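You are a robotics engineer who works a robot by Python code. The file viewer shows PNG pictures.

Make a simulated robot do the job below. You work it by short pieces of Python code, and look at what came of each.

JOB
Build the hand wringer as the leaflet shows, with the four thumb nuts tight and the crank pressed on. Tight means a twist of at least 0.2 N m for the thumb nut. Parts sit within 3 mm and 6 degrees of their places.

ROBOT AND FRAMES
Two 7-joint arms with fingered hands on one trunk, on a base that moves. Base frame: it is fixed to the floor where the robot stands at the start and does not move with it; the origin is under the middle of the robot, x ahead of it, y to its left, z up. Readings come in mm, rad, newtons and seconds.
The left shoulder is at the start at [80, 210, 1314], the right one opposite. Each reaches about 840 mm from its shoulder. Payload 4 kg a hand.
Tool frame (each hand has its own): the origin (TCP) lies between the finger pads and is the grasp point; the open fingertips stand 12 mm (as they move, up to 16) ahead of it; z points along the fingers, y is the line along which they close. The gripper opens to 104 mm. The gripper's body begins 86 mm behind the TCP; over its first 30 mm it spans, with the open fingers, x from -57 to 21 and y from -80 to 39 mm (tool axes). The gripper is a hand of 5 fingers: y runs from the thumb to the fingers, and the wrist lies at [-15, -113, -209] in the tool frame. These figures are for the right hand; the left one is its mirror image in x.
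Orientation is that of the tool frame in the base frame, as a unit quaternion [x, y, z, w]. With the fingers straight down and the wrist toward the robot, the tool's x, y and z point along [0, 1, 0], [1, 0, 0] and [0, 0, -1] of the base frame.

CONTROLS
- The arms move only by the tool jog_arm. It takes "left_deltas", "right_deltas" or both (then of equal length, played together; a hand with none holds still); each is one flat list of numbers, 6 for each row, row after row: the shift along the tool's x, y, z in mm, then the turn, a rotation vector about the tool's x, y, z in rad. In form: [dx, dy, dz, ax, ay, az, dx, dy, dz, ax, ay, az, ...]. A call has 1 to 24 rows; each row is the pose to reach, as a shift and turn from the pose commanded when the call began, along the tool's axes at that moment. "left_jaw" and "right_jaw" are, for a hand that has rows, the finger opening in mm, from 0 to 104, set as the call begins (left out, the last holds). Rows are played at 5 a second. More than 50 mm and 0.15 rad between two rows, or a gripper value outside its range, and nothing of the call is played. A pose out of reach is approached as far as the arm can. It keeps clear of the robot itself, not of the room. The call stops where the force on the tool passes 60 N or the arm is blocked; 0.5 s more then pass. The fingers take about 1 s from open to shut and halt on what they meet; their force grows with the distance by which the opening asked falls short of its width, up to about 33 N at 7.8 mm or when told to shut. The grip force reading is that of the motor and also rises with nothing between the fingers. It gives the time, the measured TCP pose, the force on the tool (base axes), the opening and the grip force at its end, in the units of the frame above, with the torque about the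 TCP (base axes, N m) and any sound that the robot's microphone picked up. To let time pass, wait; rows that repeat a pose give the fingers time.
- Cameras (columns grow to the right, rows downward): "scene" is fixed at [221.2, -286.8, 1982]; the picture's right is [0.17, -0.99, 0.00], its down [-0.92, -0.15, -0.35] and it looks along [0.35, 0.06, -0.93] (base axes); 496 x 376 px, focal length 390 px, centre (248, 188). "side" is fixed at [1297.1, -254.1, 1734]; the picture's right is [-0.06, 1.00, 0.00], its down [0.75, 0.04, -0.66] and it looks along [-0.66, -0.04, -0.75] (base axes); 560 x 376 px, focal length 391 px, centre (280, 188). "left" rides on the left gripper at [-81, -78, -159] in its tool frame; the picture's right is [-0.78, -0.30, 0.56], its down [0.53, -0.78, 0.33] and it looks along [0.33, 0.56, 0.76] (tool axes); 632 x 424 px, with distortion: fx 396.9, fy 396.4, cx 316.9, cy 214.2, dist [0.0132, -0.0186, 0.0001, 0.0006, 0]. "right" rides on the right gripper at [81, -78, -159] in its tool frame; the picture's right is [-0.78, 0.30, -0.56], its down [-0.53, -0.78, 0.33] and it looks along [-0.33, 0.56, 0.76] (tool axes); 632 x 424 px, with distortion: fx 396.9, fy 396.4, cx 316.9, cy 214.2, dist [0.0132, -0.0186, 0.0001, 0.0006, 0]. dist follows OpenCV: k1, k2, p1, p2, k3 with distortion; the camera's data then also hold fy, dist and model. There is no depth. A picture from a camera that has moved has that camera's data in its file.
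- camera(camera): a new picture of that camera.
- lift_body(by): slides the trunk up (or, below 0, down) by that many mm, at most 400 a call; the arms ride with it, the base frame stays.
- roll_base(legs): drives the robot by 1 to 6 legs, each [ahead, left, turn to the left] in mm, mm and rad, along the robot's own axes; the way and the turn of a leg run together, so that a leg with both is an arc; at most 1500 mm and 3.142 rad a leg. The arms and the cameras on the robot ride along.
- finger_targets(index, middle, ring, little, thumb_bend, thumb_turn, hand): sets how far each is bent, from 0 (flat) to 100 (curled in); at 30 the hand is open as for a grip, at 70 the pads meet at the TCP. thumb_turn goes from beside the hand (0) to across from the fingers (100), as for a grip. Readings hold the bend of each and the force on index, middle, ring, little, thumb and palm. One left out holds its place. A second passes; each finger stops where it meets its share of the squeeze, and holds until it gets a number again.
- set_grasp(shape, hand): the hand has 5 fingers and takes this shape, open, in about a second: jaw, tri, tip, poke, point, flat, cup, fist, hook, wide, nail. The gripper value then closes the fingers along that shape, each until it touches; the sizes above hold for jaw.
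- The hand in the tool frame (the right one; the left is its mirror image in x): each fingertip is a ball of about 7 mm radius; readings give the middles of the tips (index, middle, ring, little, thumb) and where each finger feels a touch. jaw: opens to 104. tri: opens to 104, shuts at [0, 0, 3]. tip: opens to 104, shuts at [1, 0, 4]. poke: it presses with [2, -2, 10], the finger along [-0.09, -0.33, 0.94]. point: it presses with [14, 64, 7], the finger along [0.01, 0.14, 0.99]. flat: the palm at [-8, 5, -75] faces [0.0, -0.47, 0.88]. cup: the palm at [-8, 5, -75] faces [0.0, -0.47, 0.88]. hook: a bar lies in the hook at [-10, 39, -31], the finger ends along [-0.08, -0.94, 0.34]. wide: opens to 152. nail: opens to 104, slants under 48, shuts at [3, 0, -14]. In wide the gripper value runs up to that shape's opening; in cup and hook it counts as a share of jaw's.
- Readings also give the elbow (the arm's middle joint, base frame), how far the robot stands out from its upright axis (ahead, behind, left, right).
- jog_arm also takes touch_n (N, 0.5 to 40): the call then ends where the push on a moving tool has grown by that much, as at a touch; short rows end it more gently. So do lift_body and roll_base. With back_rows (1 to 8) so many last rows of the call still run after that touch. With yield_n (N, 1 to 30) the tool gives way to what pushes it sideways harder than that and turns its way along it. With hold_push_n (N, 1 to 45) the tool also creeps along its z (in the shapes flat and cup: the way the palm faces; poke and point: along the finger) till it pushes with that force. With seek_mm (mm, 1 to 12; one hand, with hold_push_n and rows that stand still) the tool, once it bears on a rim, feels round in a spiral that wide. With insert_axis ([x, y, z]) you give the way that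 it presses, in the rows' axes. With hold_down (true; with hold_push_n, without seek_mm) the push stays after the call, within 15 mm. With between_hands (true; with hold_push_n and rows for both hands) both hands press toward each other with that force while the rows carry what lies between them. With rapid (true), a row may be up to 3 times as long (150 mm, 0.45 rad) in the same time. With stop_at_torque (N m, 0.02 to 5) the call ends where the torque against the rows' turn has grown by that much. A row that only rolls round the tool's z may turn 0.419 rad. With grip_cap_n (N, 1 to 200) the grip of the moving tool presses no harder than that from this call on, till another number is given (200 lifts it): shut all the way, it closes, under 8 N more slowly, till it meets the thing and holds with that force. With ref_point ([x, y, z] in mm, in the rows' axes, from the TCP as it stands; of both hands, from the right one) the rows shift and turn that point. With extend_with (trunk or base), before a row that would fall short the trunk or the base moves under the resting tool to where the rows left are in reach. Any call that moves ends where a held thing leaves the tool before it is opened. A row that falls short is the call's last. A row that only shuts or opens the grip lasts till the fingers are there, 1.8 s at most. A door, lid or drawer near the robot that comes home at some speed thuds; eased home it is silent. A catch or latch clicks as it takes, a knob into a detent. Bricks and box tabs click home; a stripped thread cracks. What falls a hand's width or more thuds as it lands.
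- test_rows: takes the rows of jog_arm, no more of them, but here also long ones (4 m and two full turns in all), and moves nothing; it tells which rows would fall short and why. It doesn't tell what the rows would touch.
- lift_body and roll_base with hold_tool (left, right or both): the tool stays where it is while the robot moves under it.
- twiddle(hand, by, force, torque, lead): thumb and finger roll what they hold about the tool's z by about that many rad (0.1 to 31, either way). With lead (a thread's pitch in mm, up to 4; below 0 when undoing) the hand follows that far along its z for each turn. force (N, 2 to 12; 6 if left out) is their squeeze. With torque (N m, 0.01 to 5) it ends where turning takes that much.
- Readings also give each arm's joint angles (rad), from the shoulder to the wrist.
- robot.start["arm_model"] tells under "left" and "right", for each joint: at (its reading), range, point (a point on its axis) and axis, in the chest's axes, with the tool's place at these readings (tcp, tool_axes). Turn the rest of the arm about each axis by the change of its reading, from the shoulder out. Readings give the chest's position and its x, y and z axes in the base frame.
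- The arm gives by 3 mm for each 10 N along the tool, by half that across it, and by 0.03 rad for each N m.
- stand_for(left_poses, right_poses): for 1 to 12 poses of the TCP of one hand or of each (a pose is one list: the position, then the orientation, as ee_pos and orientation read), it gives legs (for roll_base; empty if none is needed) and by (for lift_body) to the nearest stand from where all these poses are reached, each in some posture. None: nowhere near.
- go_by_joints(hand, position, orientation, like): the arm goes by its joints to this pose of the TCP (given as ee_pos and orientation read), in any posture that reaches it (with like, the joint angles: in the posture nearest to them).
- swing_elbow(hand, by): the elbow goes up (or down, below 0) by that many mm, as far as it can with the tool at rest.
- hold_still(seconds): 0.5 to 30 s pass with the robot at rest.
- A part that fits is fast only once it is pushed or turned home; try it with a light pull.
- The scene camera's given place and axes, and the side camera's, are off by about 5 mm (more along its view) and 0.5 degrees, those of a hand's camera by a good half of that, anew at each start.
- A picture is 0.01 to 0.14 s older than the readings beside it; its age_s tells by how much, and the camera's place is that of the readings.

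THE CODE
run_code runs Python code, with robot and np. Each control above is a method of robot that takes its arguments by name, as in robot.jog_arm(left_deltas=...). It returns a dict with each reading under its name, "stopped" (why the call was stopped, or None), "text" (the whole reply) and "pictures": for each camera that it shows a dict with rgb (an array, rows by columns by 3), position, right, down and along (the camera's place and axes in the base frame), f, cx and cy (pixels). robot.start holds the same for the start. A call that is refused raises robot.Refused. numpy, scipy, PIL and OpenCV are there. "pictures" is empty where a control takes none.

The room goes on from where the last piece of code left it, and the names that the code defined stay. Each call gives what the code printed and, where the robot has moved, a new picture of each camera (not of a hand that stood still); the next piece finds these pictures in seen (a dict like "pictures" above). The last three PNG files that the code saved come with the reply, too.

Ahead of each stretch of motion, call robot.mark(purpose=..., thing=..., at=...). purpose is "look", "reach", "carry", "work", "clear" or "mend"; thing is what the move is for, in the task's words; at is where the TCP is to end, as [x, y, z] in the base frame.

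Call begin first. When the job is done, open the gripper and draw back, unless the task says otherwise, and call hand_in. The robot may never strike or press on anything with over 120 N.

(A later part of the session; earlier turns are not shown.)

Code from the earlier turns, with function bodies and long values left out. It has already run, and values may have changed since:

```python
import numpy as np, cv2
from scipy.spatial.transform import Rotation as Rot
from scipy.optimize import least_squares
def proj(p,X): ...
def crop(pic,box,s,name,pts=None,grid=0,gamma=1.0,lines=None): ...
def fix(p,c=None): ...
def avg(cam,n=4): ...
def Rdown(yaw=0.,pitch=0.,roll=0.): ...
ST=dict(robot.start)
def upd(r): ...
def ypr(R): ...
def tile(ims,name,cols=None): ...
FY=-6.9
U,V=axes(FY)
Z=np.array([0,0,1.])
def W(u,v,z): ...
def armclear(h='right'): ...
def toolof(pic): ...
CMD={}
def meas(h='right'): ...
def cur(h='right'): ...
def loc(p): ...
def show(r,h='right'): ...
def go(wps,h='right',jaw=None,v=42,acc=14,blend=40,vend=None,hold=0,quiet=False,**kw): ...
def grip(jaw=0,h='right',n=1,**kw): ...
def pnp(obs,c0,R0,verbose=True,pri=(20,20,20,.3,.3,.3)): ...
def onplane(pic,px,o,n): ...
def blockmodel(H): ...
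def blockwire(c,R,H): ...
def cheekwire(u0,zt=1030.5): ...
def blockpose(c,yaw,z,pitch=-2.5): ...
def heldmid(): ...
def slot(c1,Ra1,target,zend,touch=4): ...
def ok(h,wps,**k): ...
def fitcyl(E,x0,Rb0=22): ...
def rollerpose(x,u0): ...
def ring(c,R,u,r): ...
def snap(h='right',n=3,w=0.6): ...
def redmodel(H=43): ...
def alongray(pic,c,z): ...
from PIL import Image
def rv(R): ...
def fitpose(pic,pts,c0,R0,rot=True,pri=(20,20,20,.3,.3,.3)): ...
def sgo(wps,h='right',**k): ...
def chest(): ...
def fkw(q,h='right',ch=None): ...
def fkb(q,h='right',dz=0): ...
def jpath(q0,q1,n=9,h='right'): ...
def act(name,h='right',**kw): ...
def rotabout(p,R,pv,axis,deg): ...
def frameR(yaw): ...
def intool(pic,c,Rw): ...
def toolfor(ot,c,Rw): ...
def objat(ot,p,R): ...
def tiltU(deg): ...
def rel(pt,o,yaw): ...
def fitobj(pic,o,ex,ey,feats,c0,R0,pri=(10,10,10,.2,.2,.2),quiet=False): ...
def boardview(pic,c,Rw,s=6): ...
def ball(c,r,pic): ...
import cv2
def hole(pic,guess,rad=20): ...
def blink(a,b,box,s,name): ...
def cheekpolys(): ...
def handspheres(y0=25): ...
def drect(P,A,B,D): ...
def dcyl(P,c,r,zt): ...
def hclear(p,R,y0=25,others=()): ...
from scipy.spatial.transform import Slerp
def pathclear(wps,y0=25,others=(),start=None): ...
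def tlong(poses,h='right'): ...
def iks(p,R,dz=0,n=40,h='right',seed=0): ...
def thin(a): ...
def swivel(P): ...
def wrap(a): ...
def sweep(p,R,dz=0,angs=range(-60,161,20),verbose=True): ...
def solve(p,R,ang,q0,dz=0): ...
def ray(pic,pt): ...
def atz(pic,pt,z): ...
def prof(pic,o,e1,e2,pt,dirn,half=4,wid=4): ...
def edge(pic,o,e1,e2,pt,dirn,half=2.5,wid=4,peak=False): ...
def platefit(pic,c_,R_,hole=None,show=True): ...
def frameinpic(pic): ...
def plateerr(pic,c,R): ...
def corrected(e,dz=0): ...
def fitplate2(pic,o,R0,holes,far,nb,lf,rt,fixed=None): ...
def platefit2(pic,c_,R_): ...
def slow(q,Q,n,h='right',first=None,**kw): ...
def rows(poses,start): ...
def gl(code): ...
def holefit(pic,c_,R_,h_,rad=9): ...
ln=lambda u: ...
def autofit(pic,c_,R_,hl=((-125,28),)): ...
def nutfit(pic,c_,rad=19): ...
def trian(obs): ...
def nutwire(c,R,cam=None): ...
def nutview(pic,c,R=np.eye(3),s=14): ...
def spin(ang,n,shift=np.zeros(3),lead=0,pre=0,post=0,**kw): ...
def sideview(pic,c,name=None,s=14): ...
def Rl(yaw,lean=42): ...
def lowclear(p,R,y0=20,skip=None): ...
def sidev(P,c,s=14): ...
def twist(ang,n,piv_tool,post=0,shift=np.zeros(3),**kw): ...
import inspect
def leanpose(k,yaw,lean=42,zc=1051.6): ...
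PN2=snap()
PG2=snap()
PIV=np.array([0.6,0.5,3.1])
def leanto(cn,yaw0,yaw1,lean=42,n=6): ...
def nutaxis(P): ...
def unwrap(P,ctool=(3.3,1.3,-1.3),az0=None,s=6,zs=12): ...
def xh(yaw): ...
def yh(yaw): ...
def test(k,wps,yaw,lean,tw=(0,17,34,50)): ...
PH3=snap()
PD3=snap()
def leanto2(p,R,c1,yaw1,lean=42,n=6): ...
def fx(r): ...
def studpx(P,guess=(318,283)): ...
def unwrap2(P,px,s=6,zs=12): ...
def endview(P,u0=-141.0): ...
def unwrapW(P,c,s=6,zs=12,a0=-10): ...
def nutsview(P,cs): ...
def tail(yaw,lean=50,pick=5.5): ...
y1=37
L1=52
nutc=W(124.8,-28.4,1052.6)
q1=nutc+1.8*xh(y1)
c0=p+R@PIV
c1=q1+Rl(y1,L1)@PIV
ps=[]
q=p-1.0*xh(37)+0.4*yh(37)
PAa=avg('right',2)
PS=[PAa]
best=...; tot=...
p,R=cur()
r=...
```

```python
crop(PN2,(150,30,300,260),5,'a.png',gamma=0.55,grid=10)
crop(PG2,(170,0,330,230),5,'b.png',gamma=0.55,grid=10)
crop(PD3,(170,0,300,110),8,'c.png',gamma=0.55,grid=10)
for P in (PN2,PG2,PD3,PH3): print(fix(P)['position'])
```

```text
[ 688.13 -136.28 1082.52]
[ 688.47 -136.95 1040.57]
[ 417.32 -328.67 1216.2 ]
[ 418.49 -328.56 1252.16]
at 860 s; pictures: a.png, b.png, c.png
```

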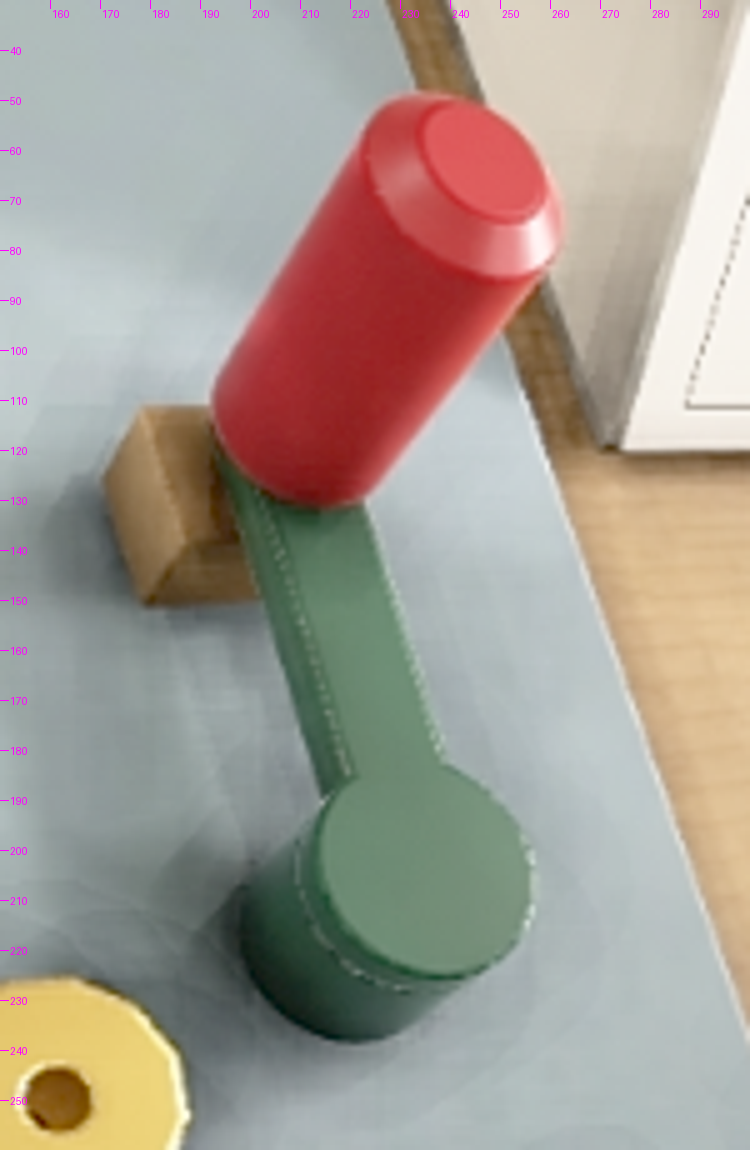

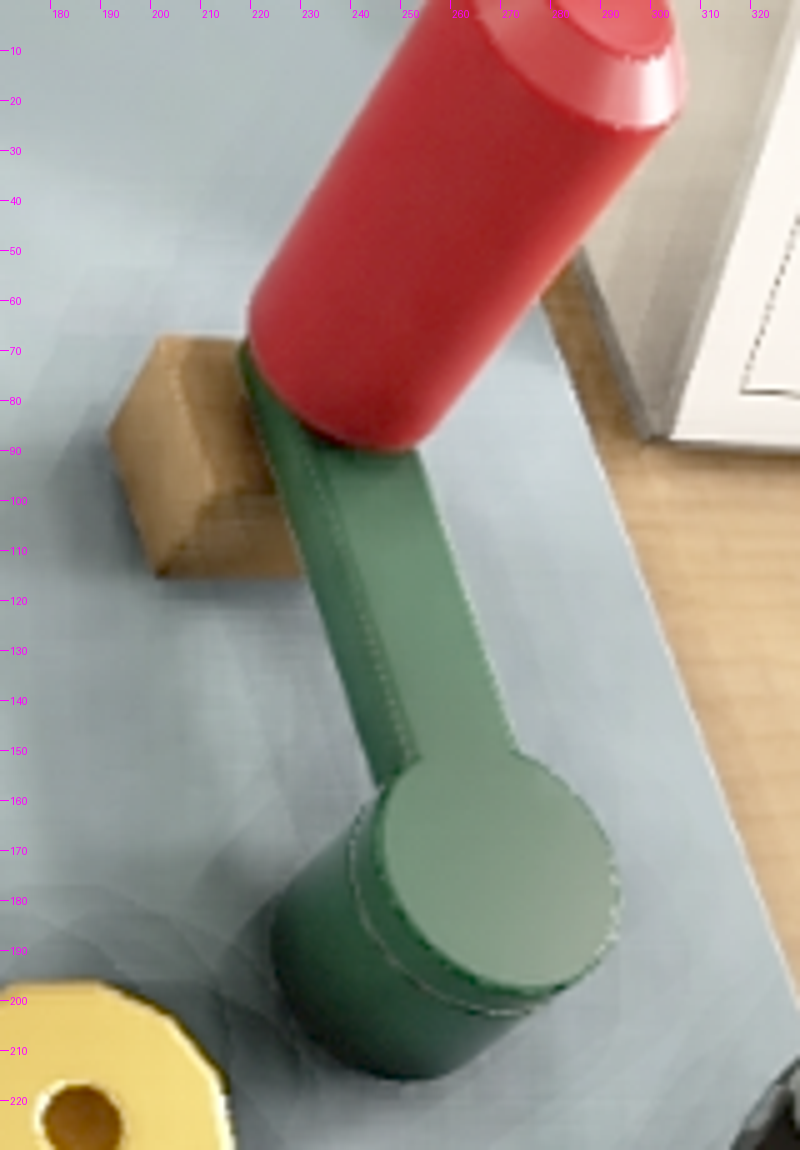

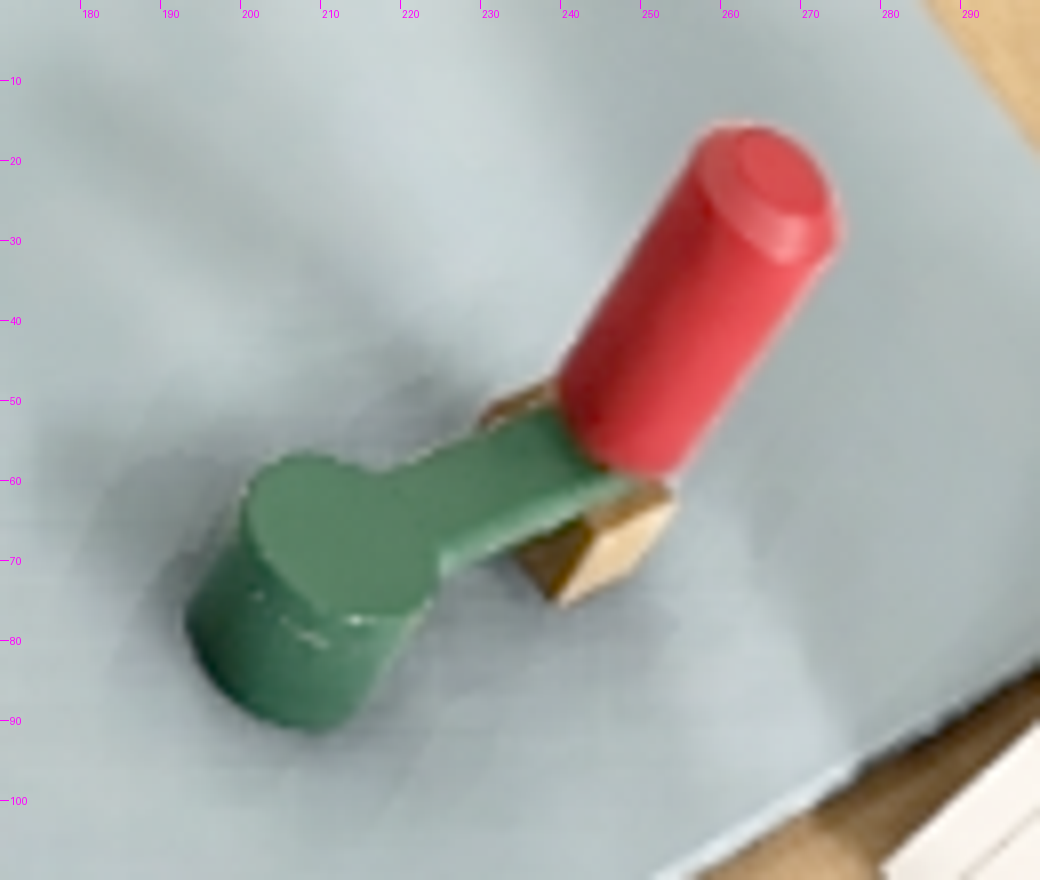

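```python
hubt=trian([(PN2,(235.2,203.5)),(PG2,(270,174)),(PD3,(212.7,67))]); print(hubt)
hant=trian([(PN2,(246.8,62.5)),(PD3,(267.3,21.5))]); print(hant)
def crankwire(c,a,d,H=21.,L=55.,HL=52.):
    "c = middle of the hub's back, a = axis out of the back, d = along the arm"
    e=np.cross(a,d); t=np.linspace(0,2*np.pi,40)[:,None]; ring=np.cos(t)*d+np.sin(t)*e
    out=[c+13*ring,c-5*a+13*ring,c-H*a+13*ring,c+L*d+10*ring+1*a,c+L*d+(HL-4)*a+10*ring,c+L*d+HL*a+6*ring]
    for s in (-1,1):
        for dz in (0,-8): out.append(np.array([c+11*d+s*6*e+dz*a,c+(L+6)*d+s*6*e+dz*a]))
    return out
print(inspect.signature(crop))
def overlay(P,wires,box,s,gamma=0.55):
    x0,y0,x1,y1=box; a=P['rgb'][y0:y1,x0:x1].astype(float); a=255*(a/255)**gamma
    im=np.array(Image.fromarray(a.astype('uint8')).resize(((x1-x0)*s,(y1-y0)*s),Image.BICUBIC))
    for w in wires:
        q=(proj(fix(P),np.asarray(w))-[x0,y0]+0.5)*s-0.5 if PXC==0 else (proj(fix(P),np.asarray(w))-[x0,y0])*s
        cv2.polylines(im,[np.round(q*8).astype('int32')],False,(0,255,255),1,cv2.LINE_AA,3)
    return Image.fromarray(im)
PXC=0
hc=np.array(hubt[0] if isinstance(hubt,tuple) else hubt); ht=np.array(hant[0] if isinstance(hant,tuple) else hant)
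dd=ht-hc; print(dd,np.hypot(*dd[:2]),np.degrees(np.arctan2(dd[1],dd[0])))
D0=np.r_[dd[:2]/np.hypot(*dd[:2]),0]
wi=crankwire(hc,Z,D0,H=hc[2]-869.5,L=np.hypot(*dd[:2]),HL=dd[2])
tile([overlay(PN2,wi,(150,30,300,260),4),overlay(PG2,wi,(170,0,330,230),4),overlay(PD3,wi,(170,0,300,110),5)],'t.png')
```

```text
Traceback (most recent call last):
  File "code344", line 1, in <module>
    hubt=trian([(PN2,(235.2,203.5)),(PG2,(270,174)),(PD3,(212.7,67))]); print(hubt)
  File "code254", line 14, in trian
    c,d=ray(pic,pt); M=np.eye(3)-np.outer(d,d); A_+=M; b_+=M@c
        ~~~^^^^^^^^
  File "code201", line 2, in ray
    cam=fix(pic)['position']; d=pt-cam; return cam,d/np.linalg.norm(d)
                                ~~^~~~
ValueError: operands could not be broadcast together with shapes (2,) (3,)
at 860 s; pictures: none, as the robot has not moved
```

```python
from scipy.optimize import fsolve
def pxray(P,px):
    pf=fix(P); cam=np.array(pf['position'],float); r_,d_,a_=[np.array(pf[k],float) for k in ('right','down','along')]
    f=lambda x: proj(pf,(cam+200*(a_+x[0]*r_+x[1]*d_))[None])[0]-np.array(px,float)
    x=fsolve(f,[(px[0]-316)/397,(px[1]-214)/397]); d=a_+x[0]*r_+x[1]*d_
    return cam,d/np.linalg.norm(d)
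def pxtri(obs):
    A=np.zeros((3,3)); b=np.zeros(3); rs=[pxray(*o) for o in obs]
    for c,d in rs: M=np.eye(3)-np.outer(d,d); A+=M; b+=M@c
    x=np.linalg.solve(A,b); print('miss',[round(float(np.linalg.norm(np.cross(x-c,d))),2) for c,d in rs]); return x
hc=pxtri([(PN2,(234.8,203.1)),(PG2,(269.6,173.6)),(PD3,(212.3,66.6))]); print(hc)
ht=pxtri([(PN2,(246.4,62.1)),(PD3,(266.9,21.1))]); print(ht)
def crankwire(c,a,d,H=21.,L=55.,HL=52.):
    "c = middle of the hub's back, a = axis out of the back, d = along the arm"
    e=np.cross(a,d); t=np.linspace(0,2*np.pi,40)[:,None]; ring=np.cos(t)*d+np.sin(t)*e
    out=[c+13*ring,c-5*a+13*ring,c-H*a+13*ring,c+L*d+10*ring+1*a,c+L*d+(HL-4)*a+10*ring,c+L*d+HL*a+6*ring]
    for s in (-1,1):
        for dz in (0,-8): out.append(np.array([c+11*d+s*6*e+dz*a,c+(L+6)*d+s*6*e+dz*a]))
    return out
def overlay(P,wires,box,s,gamma=0.55):
    x0,y0,x1,y1=box; a=P['rgb'][y0:y1,x0:x1].astype(float); a=255*(a/255)**gamma
    im=np.array(Image.fromarray(a.astype('uint8')).resize(((x1-x0)*s,(y1-y0)*s),Image.BICUBIC))
    for w in wires:
        q=(proj(fix(P),np.asarray(w))-[x0,y0]+0.5)*s-0.5
        cv2.polylines(im,[np.round(q*8).astype('int32')],False,(0,255,255),1,cv2.LINE_AA,3)
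    return Image.fromarray(im)
dd=ht-hc; print(dd,np.hypot(*dd[:2]),np.degrees(np.arctan2(dd[1],dd[0])))
D0=np.r_[dd[:2]/np.hypot(*dd[:2]),0]
wi=crankwire(hc,Z,D0,H=hc[2]-869.5,L=np.hypot(*dd[:2]),HL=dd[2])
tile([overlay(PN2,wi,(150,30,300,260),4),overlay(PG2,wi,(170,0,330,230),4),overlay(PD3,wi,(170,0,300,110),5)],'t.png')
```

```text
miss [1.28, 0.26, 1.54]
[ 724.97 -247.29  895.54]
miss [1.29, 1.29]
[ 775.9  -256.84  946.29]
[50.93 -9.56 50.75] 51.82165316166553 -10.626919933398842
at 860 s; pictures: t.png
```

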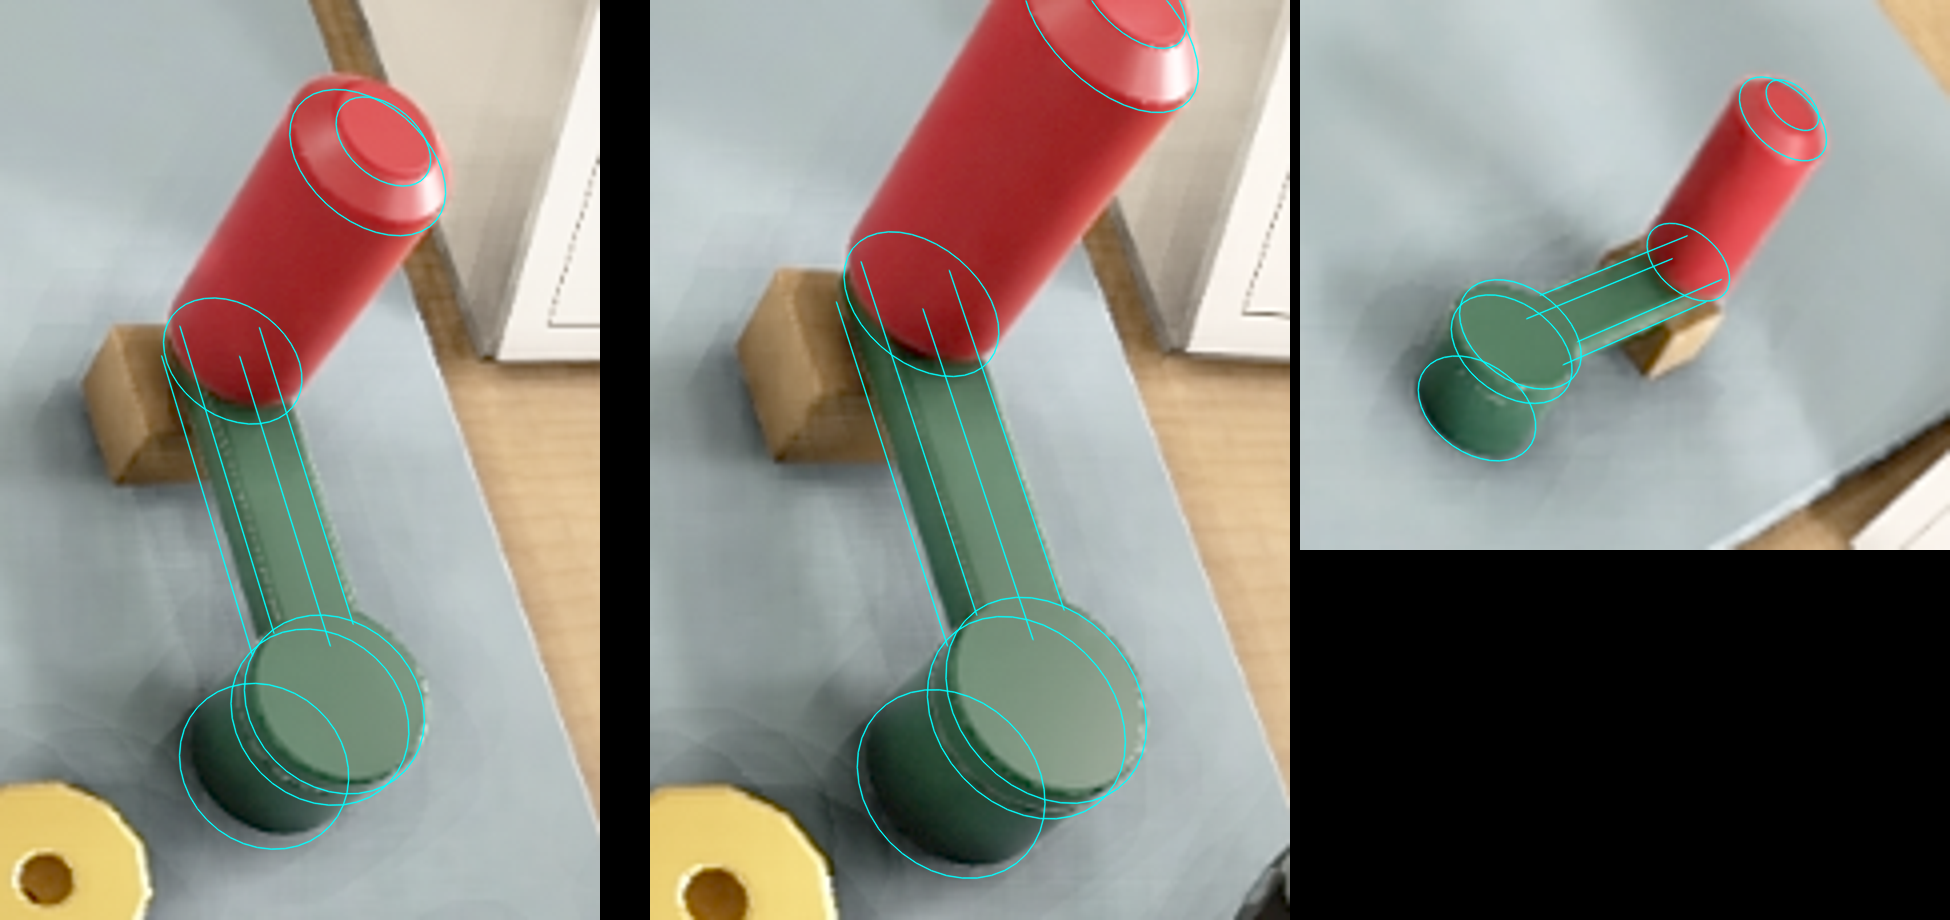

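```python
SS=avg('side',4); SC=avg('scene',4)
def floormap(P,z=0,box=(-900,1100,-1900,500),s=0.4,name=None):
    x0,x1,y0,y1=box; xs=np.arange(x1,x0,-1/s); ys=np.arange(y1,y0,-1/s); Yy,Xx=np.meshgrid(ys,xs)
    Pw=np.dstack([Xx,Yy,np.full_like(Xx,z)]); q=proj(P,Pw.reshape(-1,3)).reshape(*Xx.shape,2).astype('float32')
    im=cv2.remap((255*(P['rgb']/255.)**0.7).astype('uint8'),q[...,0],q[...,1],cv2.INTER_LINEAR)
    for x in range(-800,1100,200):
        for y in range(-1800,500,200):
            cv2.circle(im,(int((y1-y)*s),int((x1-x)*s)),2,(255,0,255),-1)
        cv2.putText(im,str(x),(2,int((x1-x)*s)),0,0.45,(255,255,0))
    for y in range(-1800,500,200): cv2.putText(im,str(y),(int((y1-y)*s)-15,12),0,0.45,(255,255,0))
    cv2.circle(im,(int((y1+148.5)*s),int((x1-145)*s)),int(270*s),(0,255,255),1)
    return Image.fromarray(im)
tile([floormap(SS),floormap(SC)],'t.png')
crop(SS,(0,0,400,376),3,'a.png',gamma=0.7,grid=20)
print(ST['stands out'],ST['chest position'],ST['robot x, y, heading'],ST['left_ee_pos'],ST['left_elbow'])
```

```text
[331.0, 270.0, 457.0, 598.0] [145.5, -150.7, 1431.9] [145.2, -148.5, 0.352] [310.9, 154.1, 990.1] [-103.7, 167.6, 1299.7]
at 860 s; pictures: t.png, a.png
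```

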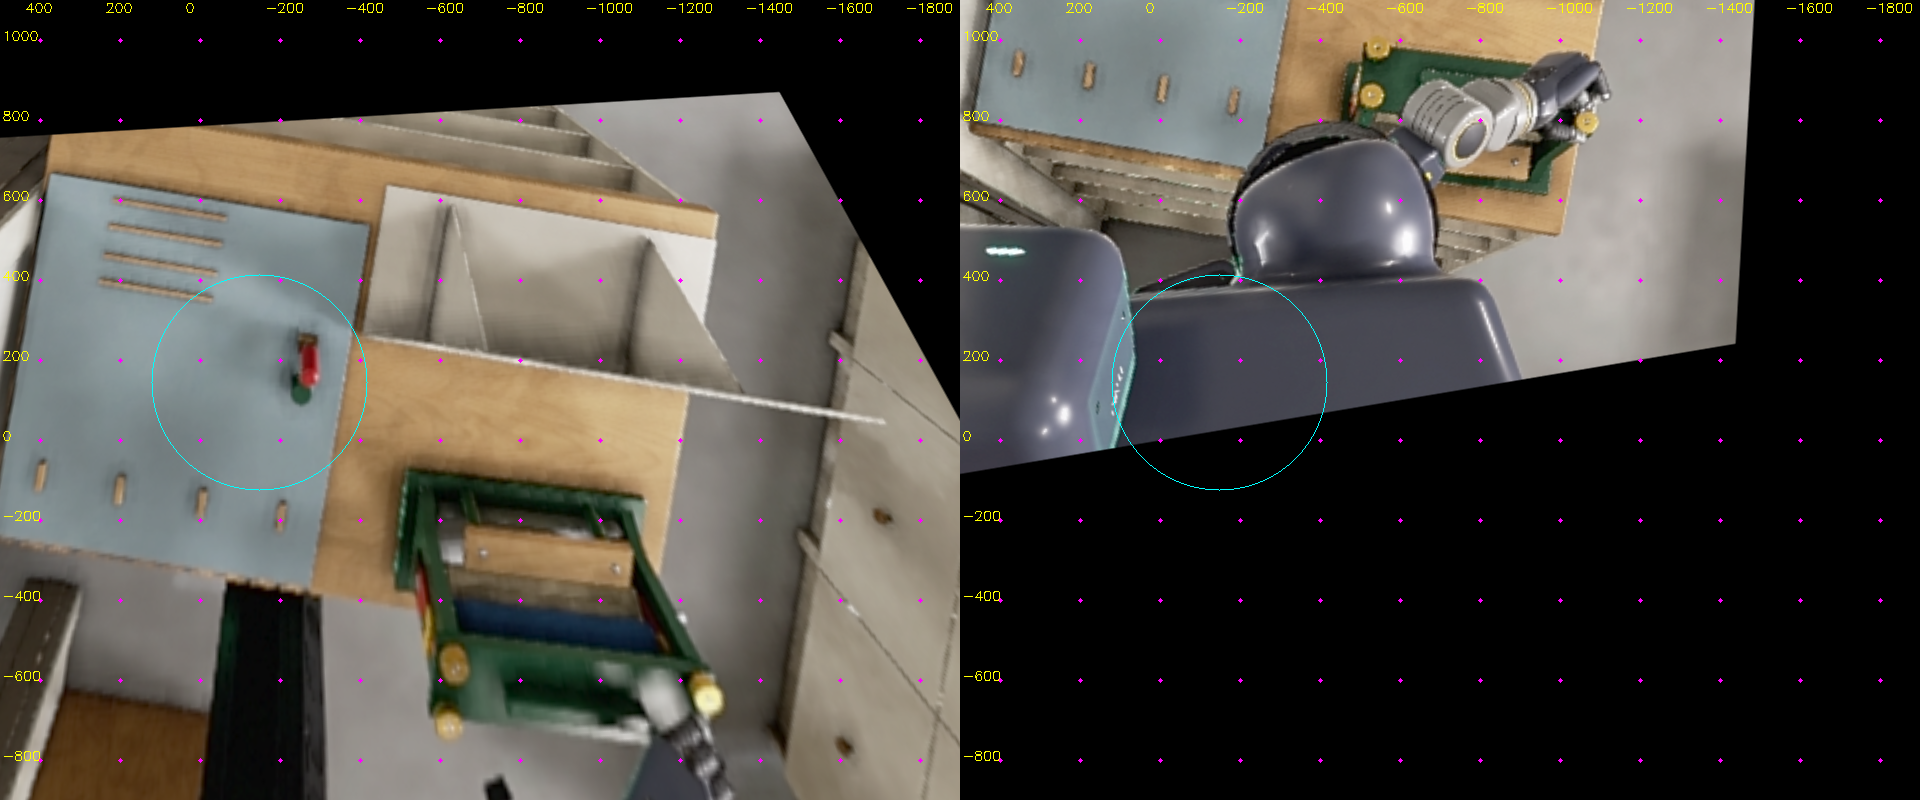

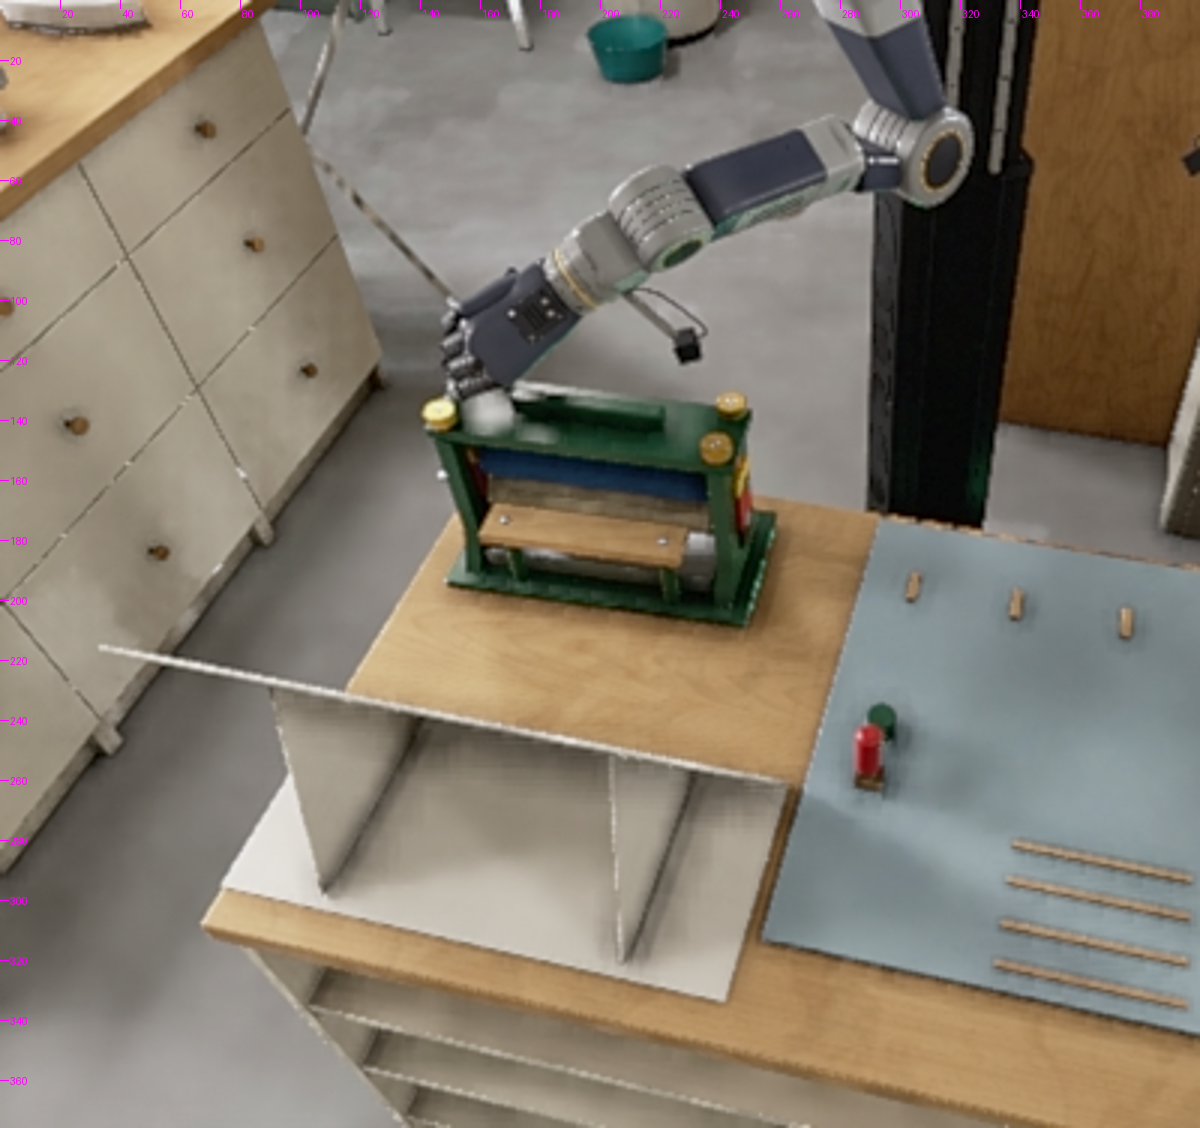

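```python
def pxz(P,px,z):
    r_,d_,a_=[np.array(P[k],float) for k in ('right','down','along')]; d=a_+(px[0]-P['cx'])/P['f']*r_+(px[1]-P['cy'])/P['f']*d_
    c=np.array(P['position'],float); return c+d*(z-c[2])/d[2]
print('bench corners',[loc(pxz(SC,px,860.5)).round() for px in ((401,299),(126,203),(417,215))],'floor line',[loc(pxz(SC,px,0)).round() for px in ((340,307),(175,252))])
B0=np.array(ST['robot x, y, heading']); print(loc(np.r_[B0[:2],0]))
def asnow(p,R,B):
    "the pose as it would stand to the robot now, were the robot at B"
    Q=Rot.from_rotvec([0,0,B0[2]-B[2]]).as_matrix(); return np.r_[B0[:2],0]+Q@(p-np.r_[B[:2],0]),Q@R
for th in (20,35):
    Rf=Rdown(FY if abs(FY)>1 else np.degrees(FY),0,90-th); print(th,(Rf.T@U).round(2),(Rf.T@V).round(2))
    for ub,vb,hd in ((-60,-390,0.35),(40,-400,0.35),(40,-400,0.1),(120,-420,0.1),(120,-420,-0.12),(200,-440,0.1)):
        B=np.r_[W(ub,vb,0)[:2],hd]; out=[]
        for uu in (162,215):
            s=sweep(*asnow(W(uu,0,942.5),Rf,B),verbose=False)
            if s is None: out.append(None); continue
            b=max(s,key=lambda x:x[2]); out.append((b[0],b[1].round(2).tolist(),round(b[2],2),b[3]))
        print((ub,vb,hd),out)
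```

```text
bench corners [array([ 184., -116.,  860.]), array([-658.,  -68.,  860.]), array([195., 140., 860.])] floor line [array([196., -75.,  -0.]), array([-668.,  -45.,    0.])]
[-325.96 -418.2     0.  ]
20 [-0.34 -0.   -0.94] [-0.  1.  0.]
(-60, -390, 0.35) [(0, [1.65, 0.14, -0.02, 0.9, 1.07, -1.83, -0.88], np.float64(0.17), 6), (0, [1.7, 0.33, -0.01, 0.68, 1.02, -1.86, -0.94], np.float64(0.15), 6)]
(40, -400, 0.35) [(40, [-0.14, -0.36, 0.93, 1.15, 1.79, -1.27, -0.78], np.float64(0.74), 6), (0, [1.68, 0.02, -0.15, 1.03, 1.13, -1.75, -0.83], np.float64(0.19), 1)]
(40, -400, 0.1) [(40, [-0.68, -0.36, 0.96, 1.14, 1.93, -1.06, -0.76], np.float64(0.8), 2), (40, [-0.82, -0.34, 1.27, 1.04, 1.86, -1.23, -0.76], np.float64(0.78), 6)]
(120, -420, 0.1) [(20, [-0.43, -0.24, 0.62, 1.19, 1.83, -0.9, -0.73], np.float64(0.91), 2), (20, [-0.42, -0.2, 0.85, 1.14, 1.7, -1.11, -0.71], np.float64(0.89), 6)]
(120, -420, -0.12) [(0, [0.16, -0.05, -0.03, 1.09, 1.58, -0.98, -0.67], np.float64(1.03), 6), (0, [0.42, -0.01, -0.07, 1.06, 1.48, -1.16, -0.68], np.float64(0.85), 6)]
(200, -440, 0.1) [(0, [0.11, -0.13, -0.01, 1.16, 1.75, -0.75, -0.72], np.float64(1.02), 2), (0, [0.36, -0.13, -0.01, 1.16, 1.6, -0.97, -0.69], np.float64(1.02), 2)]
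35 [-0.57 -0.   -0.82] [-0.  1.  0.]
(-60, -390, 0.35) [(0, [1.81, 0.01, -0.21, 1.21, 0.98, -1.74, -0.89], np.float64(0.06), 1), (0, [1.69, 0.18, -0.02, 1.04, 0.95, -1.79, -0.93], np.float64(0.18), 1)]
(40, -400, 0.35) [(20, [0.51, -0.31, 0.53, 1.42, 1.33, -1.29, -0.72], np.float64(0.72), 6), (40, [-0.12, -0.41, 1.03, 1.32, 1.57, -1.23, -0.73], np.float64(0.74), 2)]
(40, -400, 0.1) [(20, [-0.07, -0.29, 0.59, 1.4, 1.41, -1.06, -0.62], np.float64(0.86), 2), (20, [-0.21, -0.23, 0.92, 1.32, 1.37, -1.24, -0.66], np.float64(0.77), 6)]
(120, -420, 0.1) [(0, [0.39, -0.26, -0.0, 1.43, 1.26, -0.9, -0.54], np.float64(0.9), 2), (0, [0.65, -0.21, -0.0, 1.39, 1.2, -1.13, -0.62], np.float64(0.87), 6)]
(120, -420, -0.12) [(0, [0.06, -0.12, -0.01, 1.33, 1.25, -0.8, -0.45], np.float64(1.03), 2), (0, [0.28, -0.1, -0.01, 1.31, 1.22, -1.0, -0.53], np.float64(1.0), 6)]
(200, -440, 0.1) [(0, [0.0, -0.19, -0.01, 1.38, 1.27, -0.56, -0.35], np.float64(0.97), 2), (0, [0.25, -0.2, -0.01, 1.39, 1.27, -0.78, -0.47], np.float64(0.95), 2)]
at 860 s; pictures: none, as the robot has not moved
```

```python
p,R=cur(); TH=20
Rc=Rl(79.4,TH); hub=np.array([725.0,-247.6,895.0]); TRI=np.array([0.3,0,3.2])
gc=hub-np.array([0,0,10.0])-Rc@TRI
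def wrclear(p,R,y0=25):
    "hand against the wringer, the leaflet, the crank's handle, the bench top"
    S=handspheres(y0); Pw=p+S[:,:3]@R.T; L=np.array([loc(x) for x in Pw]); r_=S[:,3]
    def box(c,h): return (np.linalg.norm(np.maximum(np.abs(L-c)-h,0),axis=1)-r_).min()
    return np.round([min(box([0,0,960],[143,42,102]),box([0,0,915],[120,85,45]),box([0,0,870],[160,76,8])),*hclear(p,R,y0)[:2],box([-240,200,830],[430,320,40])])
up=(p+np.array([0,0,58.]),Rl(-18,46))
wps=[(W(-20,10,1135),Rl(25,25)),(W(-230,110,1110),Rl(70,20)),(gc+np.array([0,0,75.]),Rc)]
pp=[up]+wps+[(gc+np.array([0,0,z]),Rc) for z in (40,20,0)]
for a,b in zip(pp[:-1],pp[1:]):
    sl=Slerp([0,1],Rot.from_matrix([a[1],b[1]]))
    print(np.min([wrclear(a[0]+(b[0]-a[0])*t,sl(t).as_matrix()) for t in np.linspace(0,1,10)],axis=0))
print(tlong(pp))
s=sweep(gc,Rc)
for sw in (0,30,60):
    q=solve(gc,Rc,sw,[x[1] for x in s if x[0]==(sw//20)*20][0]); P_=fkb(q,'right')[2]; print(sw,'elbow',loc(P_[3]).round(),'wrist',loc(P_[5]).round())
print(ST['right_joint angles'])
```

```text
[ 31. 284. 350. 223.]
[ 50. 208. 181. 225.]
[ 58. 101.  36.  78.]
[55. 85. 32. 43.]
[44. 76. 25. 23.]
[35. 70. 15.  3.]
every row is in reach
right fingertips at the last pose, as now bent (base frame): [[728.0, -232.0, 885.0], [712.0, -248.0, 946.0], [725.0, -252.0, 959.0], [734.0, -254.0, 967.0], [721.0, -264.0, 885.0]]
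-60 [-0.35  0.68  1.64  1.07  0.02 -1.24 -2.39] 0.62 7
-40 [-0.32  0.5   1.31  1.07  0.25 -1.22 -2.2 ] 0.79 6
-20 [-0.11  0.34  0.82  1.07  0.49 -1.15 -2.02] 0.85 6
0 [ 0.43  0.27  0.    1.07  0.72 -1.05 -1.86] 0.96 6
20 [ 0.97  0.34 -0.82  1.07  0.94 -0.92 -1.71] 0.9 1
40 [ 1.18  0.5  -1.31  1.07  1.16 -0.77 -1.6 ] 0.69 1
60 [ 1.21  0.68 -1.64  1.07  1.4  -0.6  -1.52] 0.66 1
80 [ 1.16  0.85 -1.9   1.07  1.69 -0.42 -1.51] 0.66 3
100 [ 1.06  1.01 -2.15  1.07  2.17 -0.26 -1.7 ] 0.42 3
120 [ 0.94  1.14 -2.38  1.07 -3.06 -0.17 -2.46] -0.19 5
140 [ 0.78  1.25 -2.63  1.07 -2.09 -0.28  3.14] -0.14 7
160 [ 0.61  1.32 -2.88  1.07 -1.65 -0.44  2.99] -0.32 3
0 elbow [-175. -193. 1138.] wrist [-186.  103. 1090.]
30 elbow [ -91. -175. 1155.] wrist [-186.  103. 1090.]
60 elbow [ -30. -130. 1200.] wrist [-186.  103. 1090.]
[1.241, -0.278, -0.122, 1.927, -0.63, -0.73, -0.436]
at 860 s; pictures: scene, side
```

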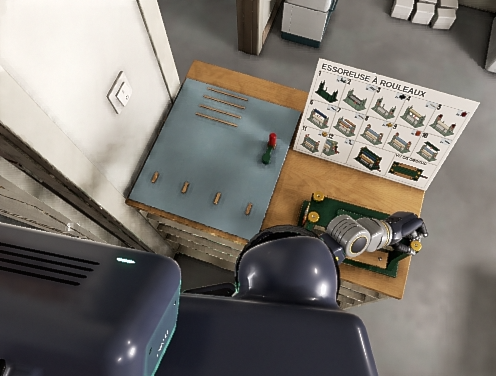

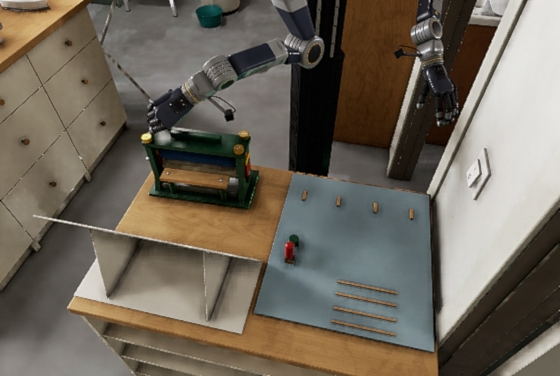

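```python
p,R=cur()
Rc=Rl(73,TH); gc=hub-np.array([0,0,10.0])-Rc@TRI
up=(p+np.array([0,0,66.]),Rl(-12,42))
robot.mark(purpose='clear',thing='thumb nut',at=[float(x) for x in up[0]])
r=grip(30,n=1); print(r['right_finger forces'],r['right_wrist_torque'],r['right_ft_force'],r['right_grip_width'])
r=sgo([(p+np.array([0,0,28.]),Rl(-22,51)),up])
robot.mark(purpose='reach',thing='crank',at=[float(x) for x in gc])
r=act('set_grasp',shape='tri')
wps=[(W(-40,20,1135),Rl(28,25)),(W(-235,112,1100),Rl(66,20)),(gc+np.array([0,0,58.]),Rc)]
r=sgo(wps,jaw=46)
PK=snap()
print(ST['right_joint angles'],armclear(),[loc(x) for x in armclear()[:2]])
wi=crankwire(hub,Z,D0,H=25.5,L=52,HL=51)
overlay(PK,wi,(180,180,420,380),4).save('t.png')
```

```text
t 861.6 | cmd [ 482.   -641.69 1052.15] loc [ 124.87  -26.51 1052.15] ypr [-24.  -0. -52.] read-cmd [0.6  0.49 0.75] [-0.15  0.18  0.24] 
    F [-0.1, -0.7, -0.6] T [-0.05, 0.0, 0.02] w 31.7 ff [0.0, 0.0, 0.0, 0.0, 0.1, 0.0] elbow [228.1, -244.4, 1145.1]
    tips [[0.6, 21.2, 3.6], [-8.9, -4.5, -50.6], [-25.8, -7.2, -59.7], [-35.5, -7.6, -64.3], [-0.4, -23.5, 3.1]] [59.0, 95.0, 98.0, 99.0, 58.0, 100.0]
[0.0, 0.0, 0.0, 0.0, 0.1, 0.0] [-0.05, 0.0, 0.02] [-0.1, -0.7, -0.6] 31.7
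t 862.9 | cmd [ 482.   -641.69 1118.15] loc [ 124.87  -26.51 1118.15] ypr [-12.   0. -42.] read-cmd [0.5  0.39 0.25] [-0.   -0.04  0.1 ] 
    F [-0.5, -1.0, 0.0] T [0.0, 0.0, 0.02] w 29.0 ff [0.0, 0.0, 0.0, 0.0, 0.0, 0.0] elbow [255.7, -271.5, 1139.1]
t 863.8 | cmd [ 482.   -641.69 1118.15] loc [ 124.87  -26.51 1118.15] ypr [-12.   0. -42.] read-cmd [ 0.4   0.29 -0.25] [0.08 0.02 0.07] 
    F [0.1, 0.1, -0.5] T [0.03, 0.0, -0.02] w 93.4 ff [0.0, 0.1, 0.0, 0.0, 0.1, 0.0] elbow [255.7, -271.5, 1139.1]
t 868.6 | cmd [ 724.22 -247.36  946.11] loc [-294.87  168.38  946.11] ypr [ 73.   0. -20.] read-cmd [-0.22  0.46  0.49] [-0.12 -0.01 -0.19] 
    F [-0.5, 0.3, -0.5] T [-0.01, 0.01, -0.01] w 45.3 ff [0.0, 0.0, 0.0, 0.0, 0.1, 0.0] elbow [335.7, -344.8, 1133.4]
    pic-cmd [-1.35 -0.25  1.29] [ 0.03  0.2  -0.06]
[0.696, 0.218, -0.365, 1.349, 0.658, -1.096, -1.529] (array([ 334., -344., 1135.]), array([ 634., -339., 1150.]), 99) [array([-153.66, -208.01, 1135.  ]), array([-193.39,   89.39, 1150.  ])]
at 869 s; pictures: scene, right, side, t.png
```

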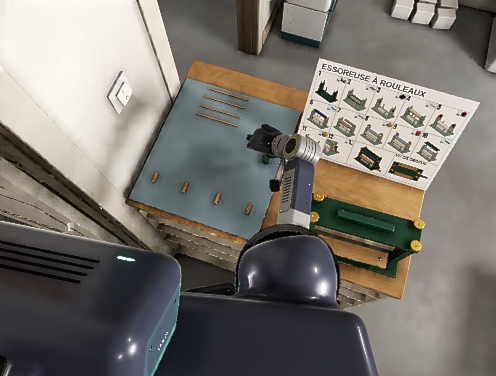

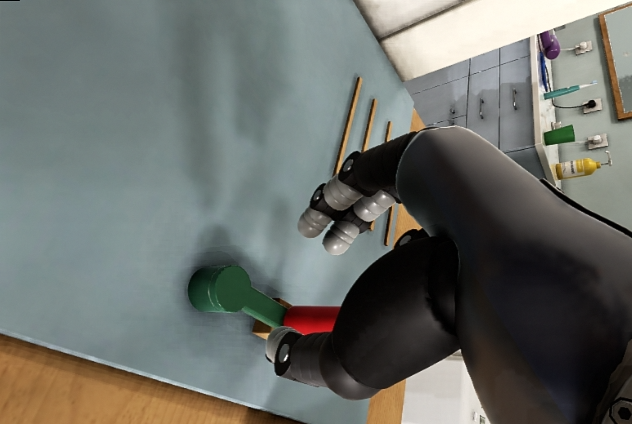

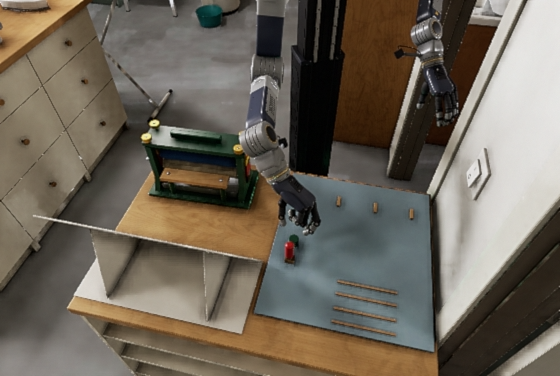

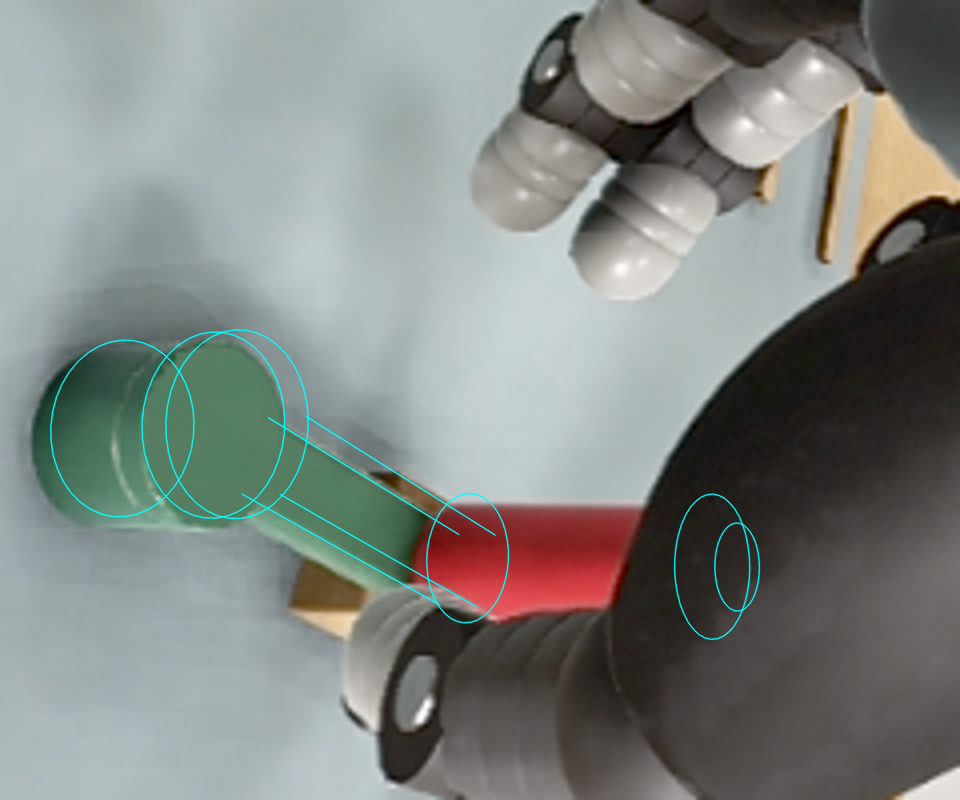

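```python
PK=avg('right',6)
hc=pxtri([(PN2,(234.8,203.1)),(PG2,(269.6,173.6)),(PK,(232.9,288.0))]); print(hc)
def crankwire(c,a,d,H=25.,L=52.,HL=51.,r=12.5):
    e=np.cross(a,d); t=np.linspace(0,2*np.pi,40)[:,None]; ring=np.cos(t)*d+np.sin(t)*e
    out=[c+r*ring,c-5*a+r*ring,c-H*a+r*ring,c+L*d+10*ring+2*a,c+L*d+(HL-4)*a+10*ring,c+L*d+HL*a+6*ring]
    for s in (-1,1):
        for dz in (0,-8): out.append(np.array([c+11*d+s*6*e+dz*a,c+(L+6)*d+s*6*e+dz*a]))
    return out
wi=crankwire(hc,Z,D0,H=25)
tile([overlay(PK,wi,(180,250,300,350),7),overlay(PG2,wi,(210,130,310,230),7)],'t.png')
print(ST['right_fingertips'],toolof(PK)[0],cur()[0])
```

```text
miss [1.23, 0.71, 1.93]
[ 725.73 -250.07  891.28]
[[8.6, 30.0, 3.8], [-9.2, 29.3, 4.6], [-25.4, -7.0, -55.1], [-35.7, -7.6, -61.4], [0.4, -31.3, 2.6]] [ 722.87 -247.61  947.4 ] [ 724.22 -247.36  946.11]
at 869 s; pictures: t.png
```

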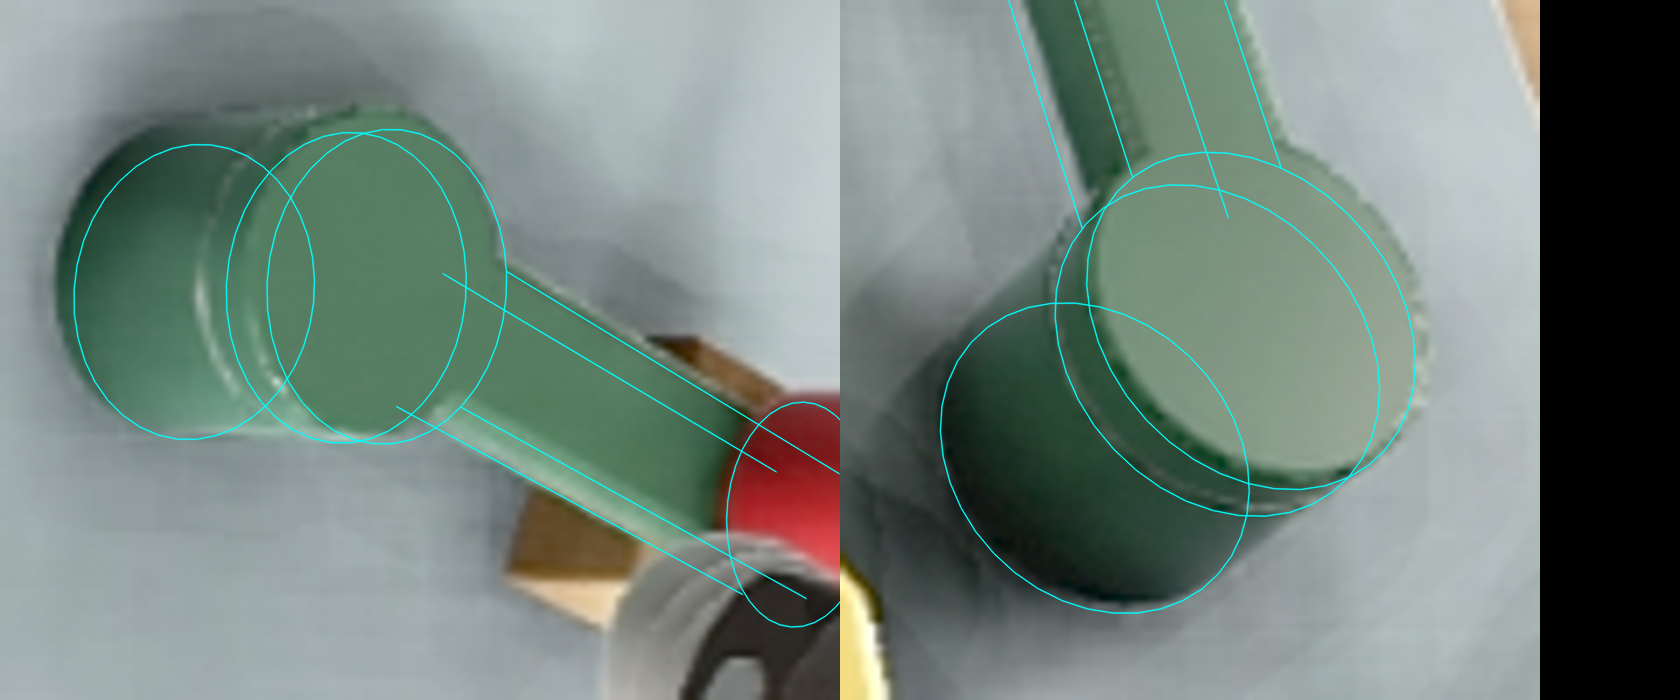

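```python
def topx(pts,org,s,off=0): return [((x-off+0.5)/s+org[0]-0.5,(y+0.5)/s+org[1]-0.5) for x,y in pts]
obsG=(topx([(1093,265),(1285,148),(1370,200),(1420,290),(1432,350),(1415,410),(1360,466),(1300,480),(1220,467),(1138,407),(1098,330)],(210,130),7,840),topx([(938,400),(950,470),(990,540),(1060,590),(1130,604),(1190,585)],(210,130),7,840))
obsK=(topx([(380,104),(440,125),(485,180),(503,250),(455,395),(410,428),(350,438),(290,405),(250,340),(240,280),(255,200),(300,130)],(180,250),7),topx([(55,285),(65,215),(100,160),(150,125),(65,350),(100,405),(150,432)],(180,250),7))
def ringres(P,pts,c,r,a=Z):
    out=[]
    for px in pts:
        o,d=pxray(P,px); x=o+d*((c-o)@a)/(d@a); out.append(np.linalg.norm(x-c)-r)
    return out
for P,ob in ((PG2,obsG),(PK,obsK)):
    s=least_squares(lambda x:np.r_[ringres(P,ob[0],np.array([x[0],x[1],869.5+x[2]]),x[3]),ringres(P,ob[1],np.array([x[0],x[1],869.5]),x[3])],[725,-248,25,12.5]); print(s.x,np.abs(s.fun).max())
    s=least_squares(lambda x:np.r_[ringres(P,ob[0],np.array([x[0],x[1],x[2]+x[3]]),12.9),ringres(P,ob[1],np.array([x[0],x[1],x[2]]),12.9)],[725,-248,869.5,25]); print(' r=12.9:',s.x,np.abs(s.fun).max())
```

```text
[ 725.9  -249.03   24.63   12.88] 0.578016076737816
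 r=12.9: [ 725.91 -249.05  869.5    24.6 ] 0.5817366261321801
[ 722.12 -249.64   24.02   13.25] 0.2526645057203254
 r=12.9: [ 718.32 -250.63  874.76   23.38] 0.24778518518820647
at 869 s; pictures: none, as the robot has not moved
```

```python
hubc=np.array([723.3,-249.4,893.5])
gc=hubc-np.array([0,0,9.5])-Rc@TRI
r=sgo([(gc+np.array([0,0,25.]),Rc),(gc,Rc)],v=20,acc=8,blend=10,touch_n=6,jaw=40)
PK2=avg('right',6)
print(armclear(),toolof(PK2)[0]-cur()[0])
wi=crankwire(np.array([722.1,-249.6,893.8]),Z,D0,H=24.3,r=13)
overlay(PK2,wi,(240,210,400,350),6).save('t.png')
```

```text
t 871.5 | cmd [ 722.52 -249.16  887.11] loc [-292.88  166.9   887.11] ypr [ 73.   0. -20.] read-cmd [ 0.88 -1.74  0.29] [-0.02  0.09 -0.06] 
    F [0.0, -0.2, -0.8] T [0.02, 0.03, -0.03] w 38.4 ff [0.0, 0.0, 0.0, 0.1, 0.1, 0.1] elbow [334.8, -342.8, 1133.1]
(array([ 334., -343., 1135.]), array([ 632., -342., 1091.]), 70) [-1.52  0.57  1.07]
at 871 s; pictures: scene, right, side, t.png
```

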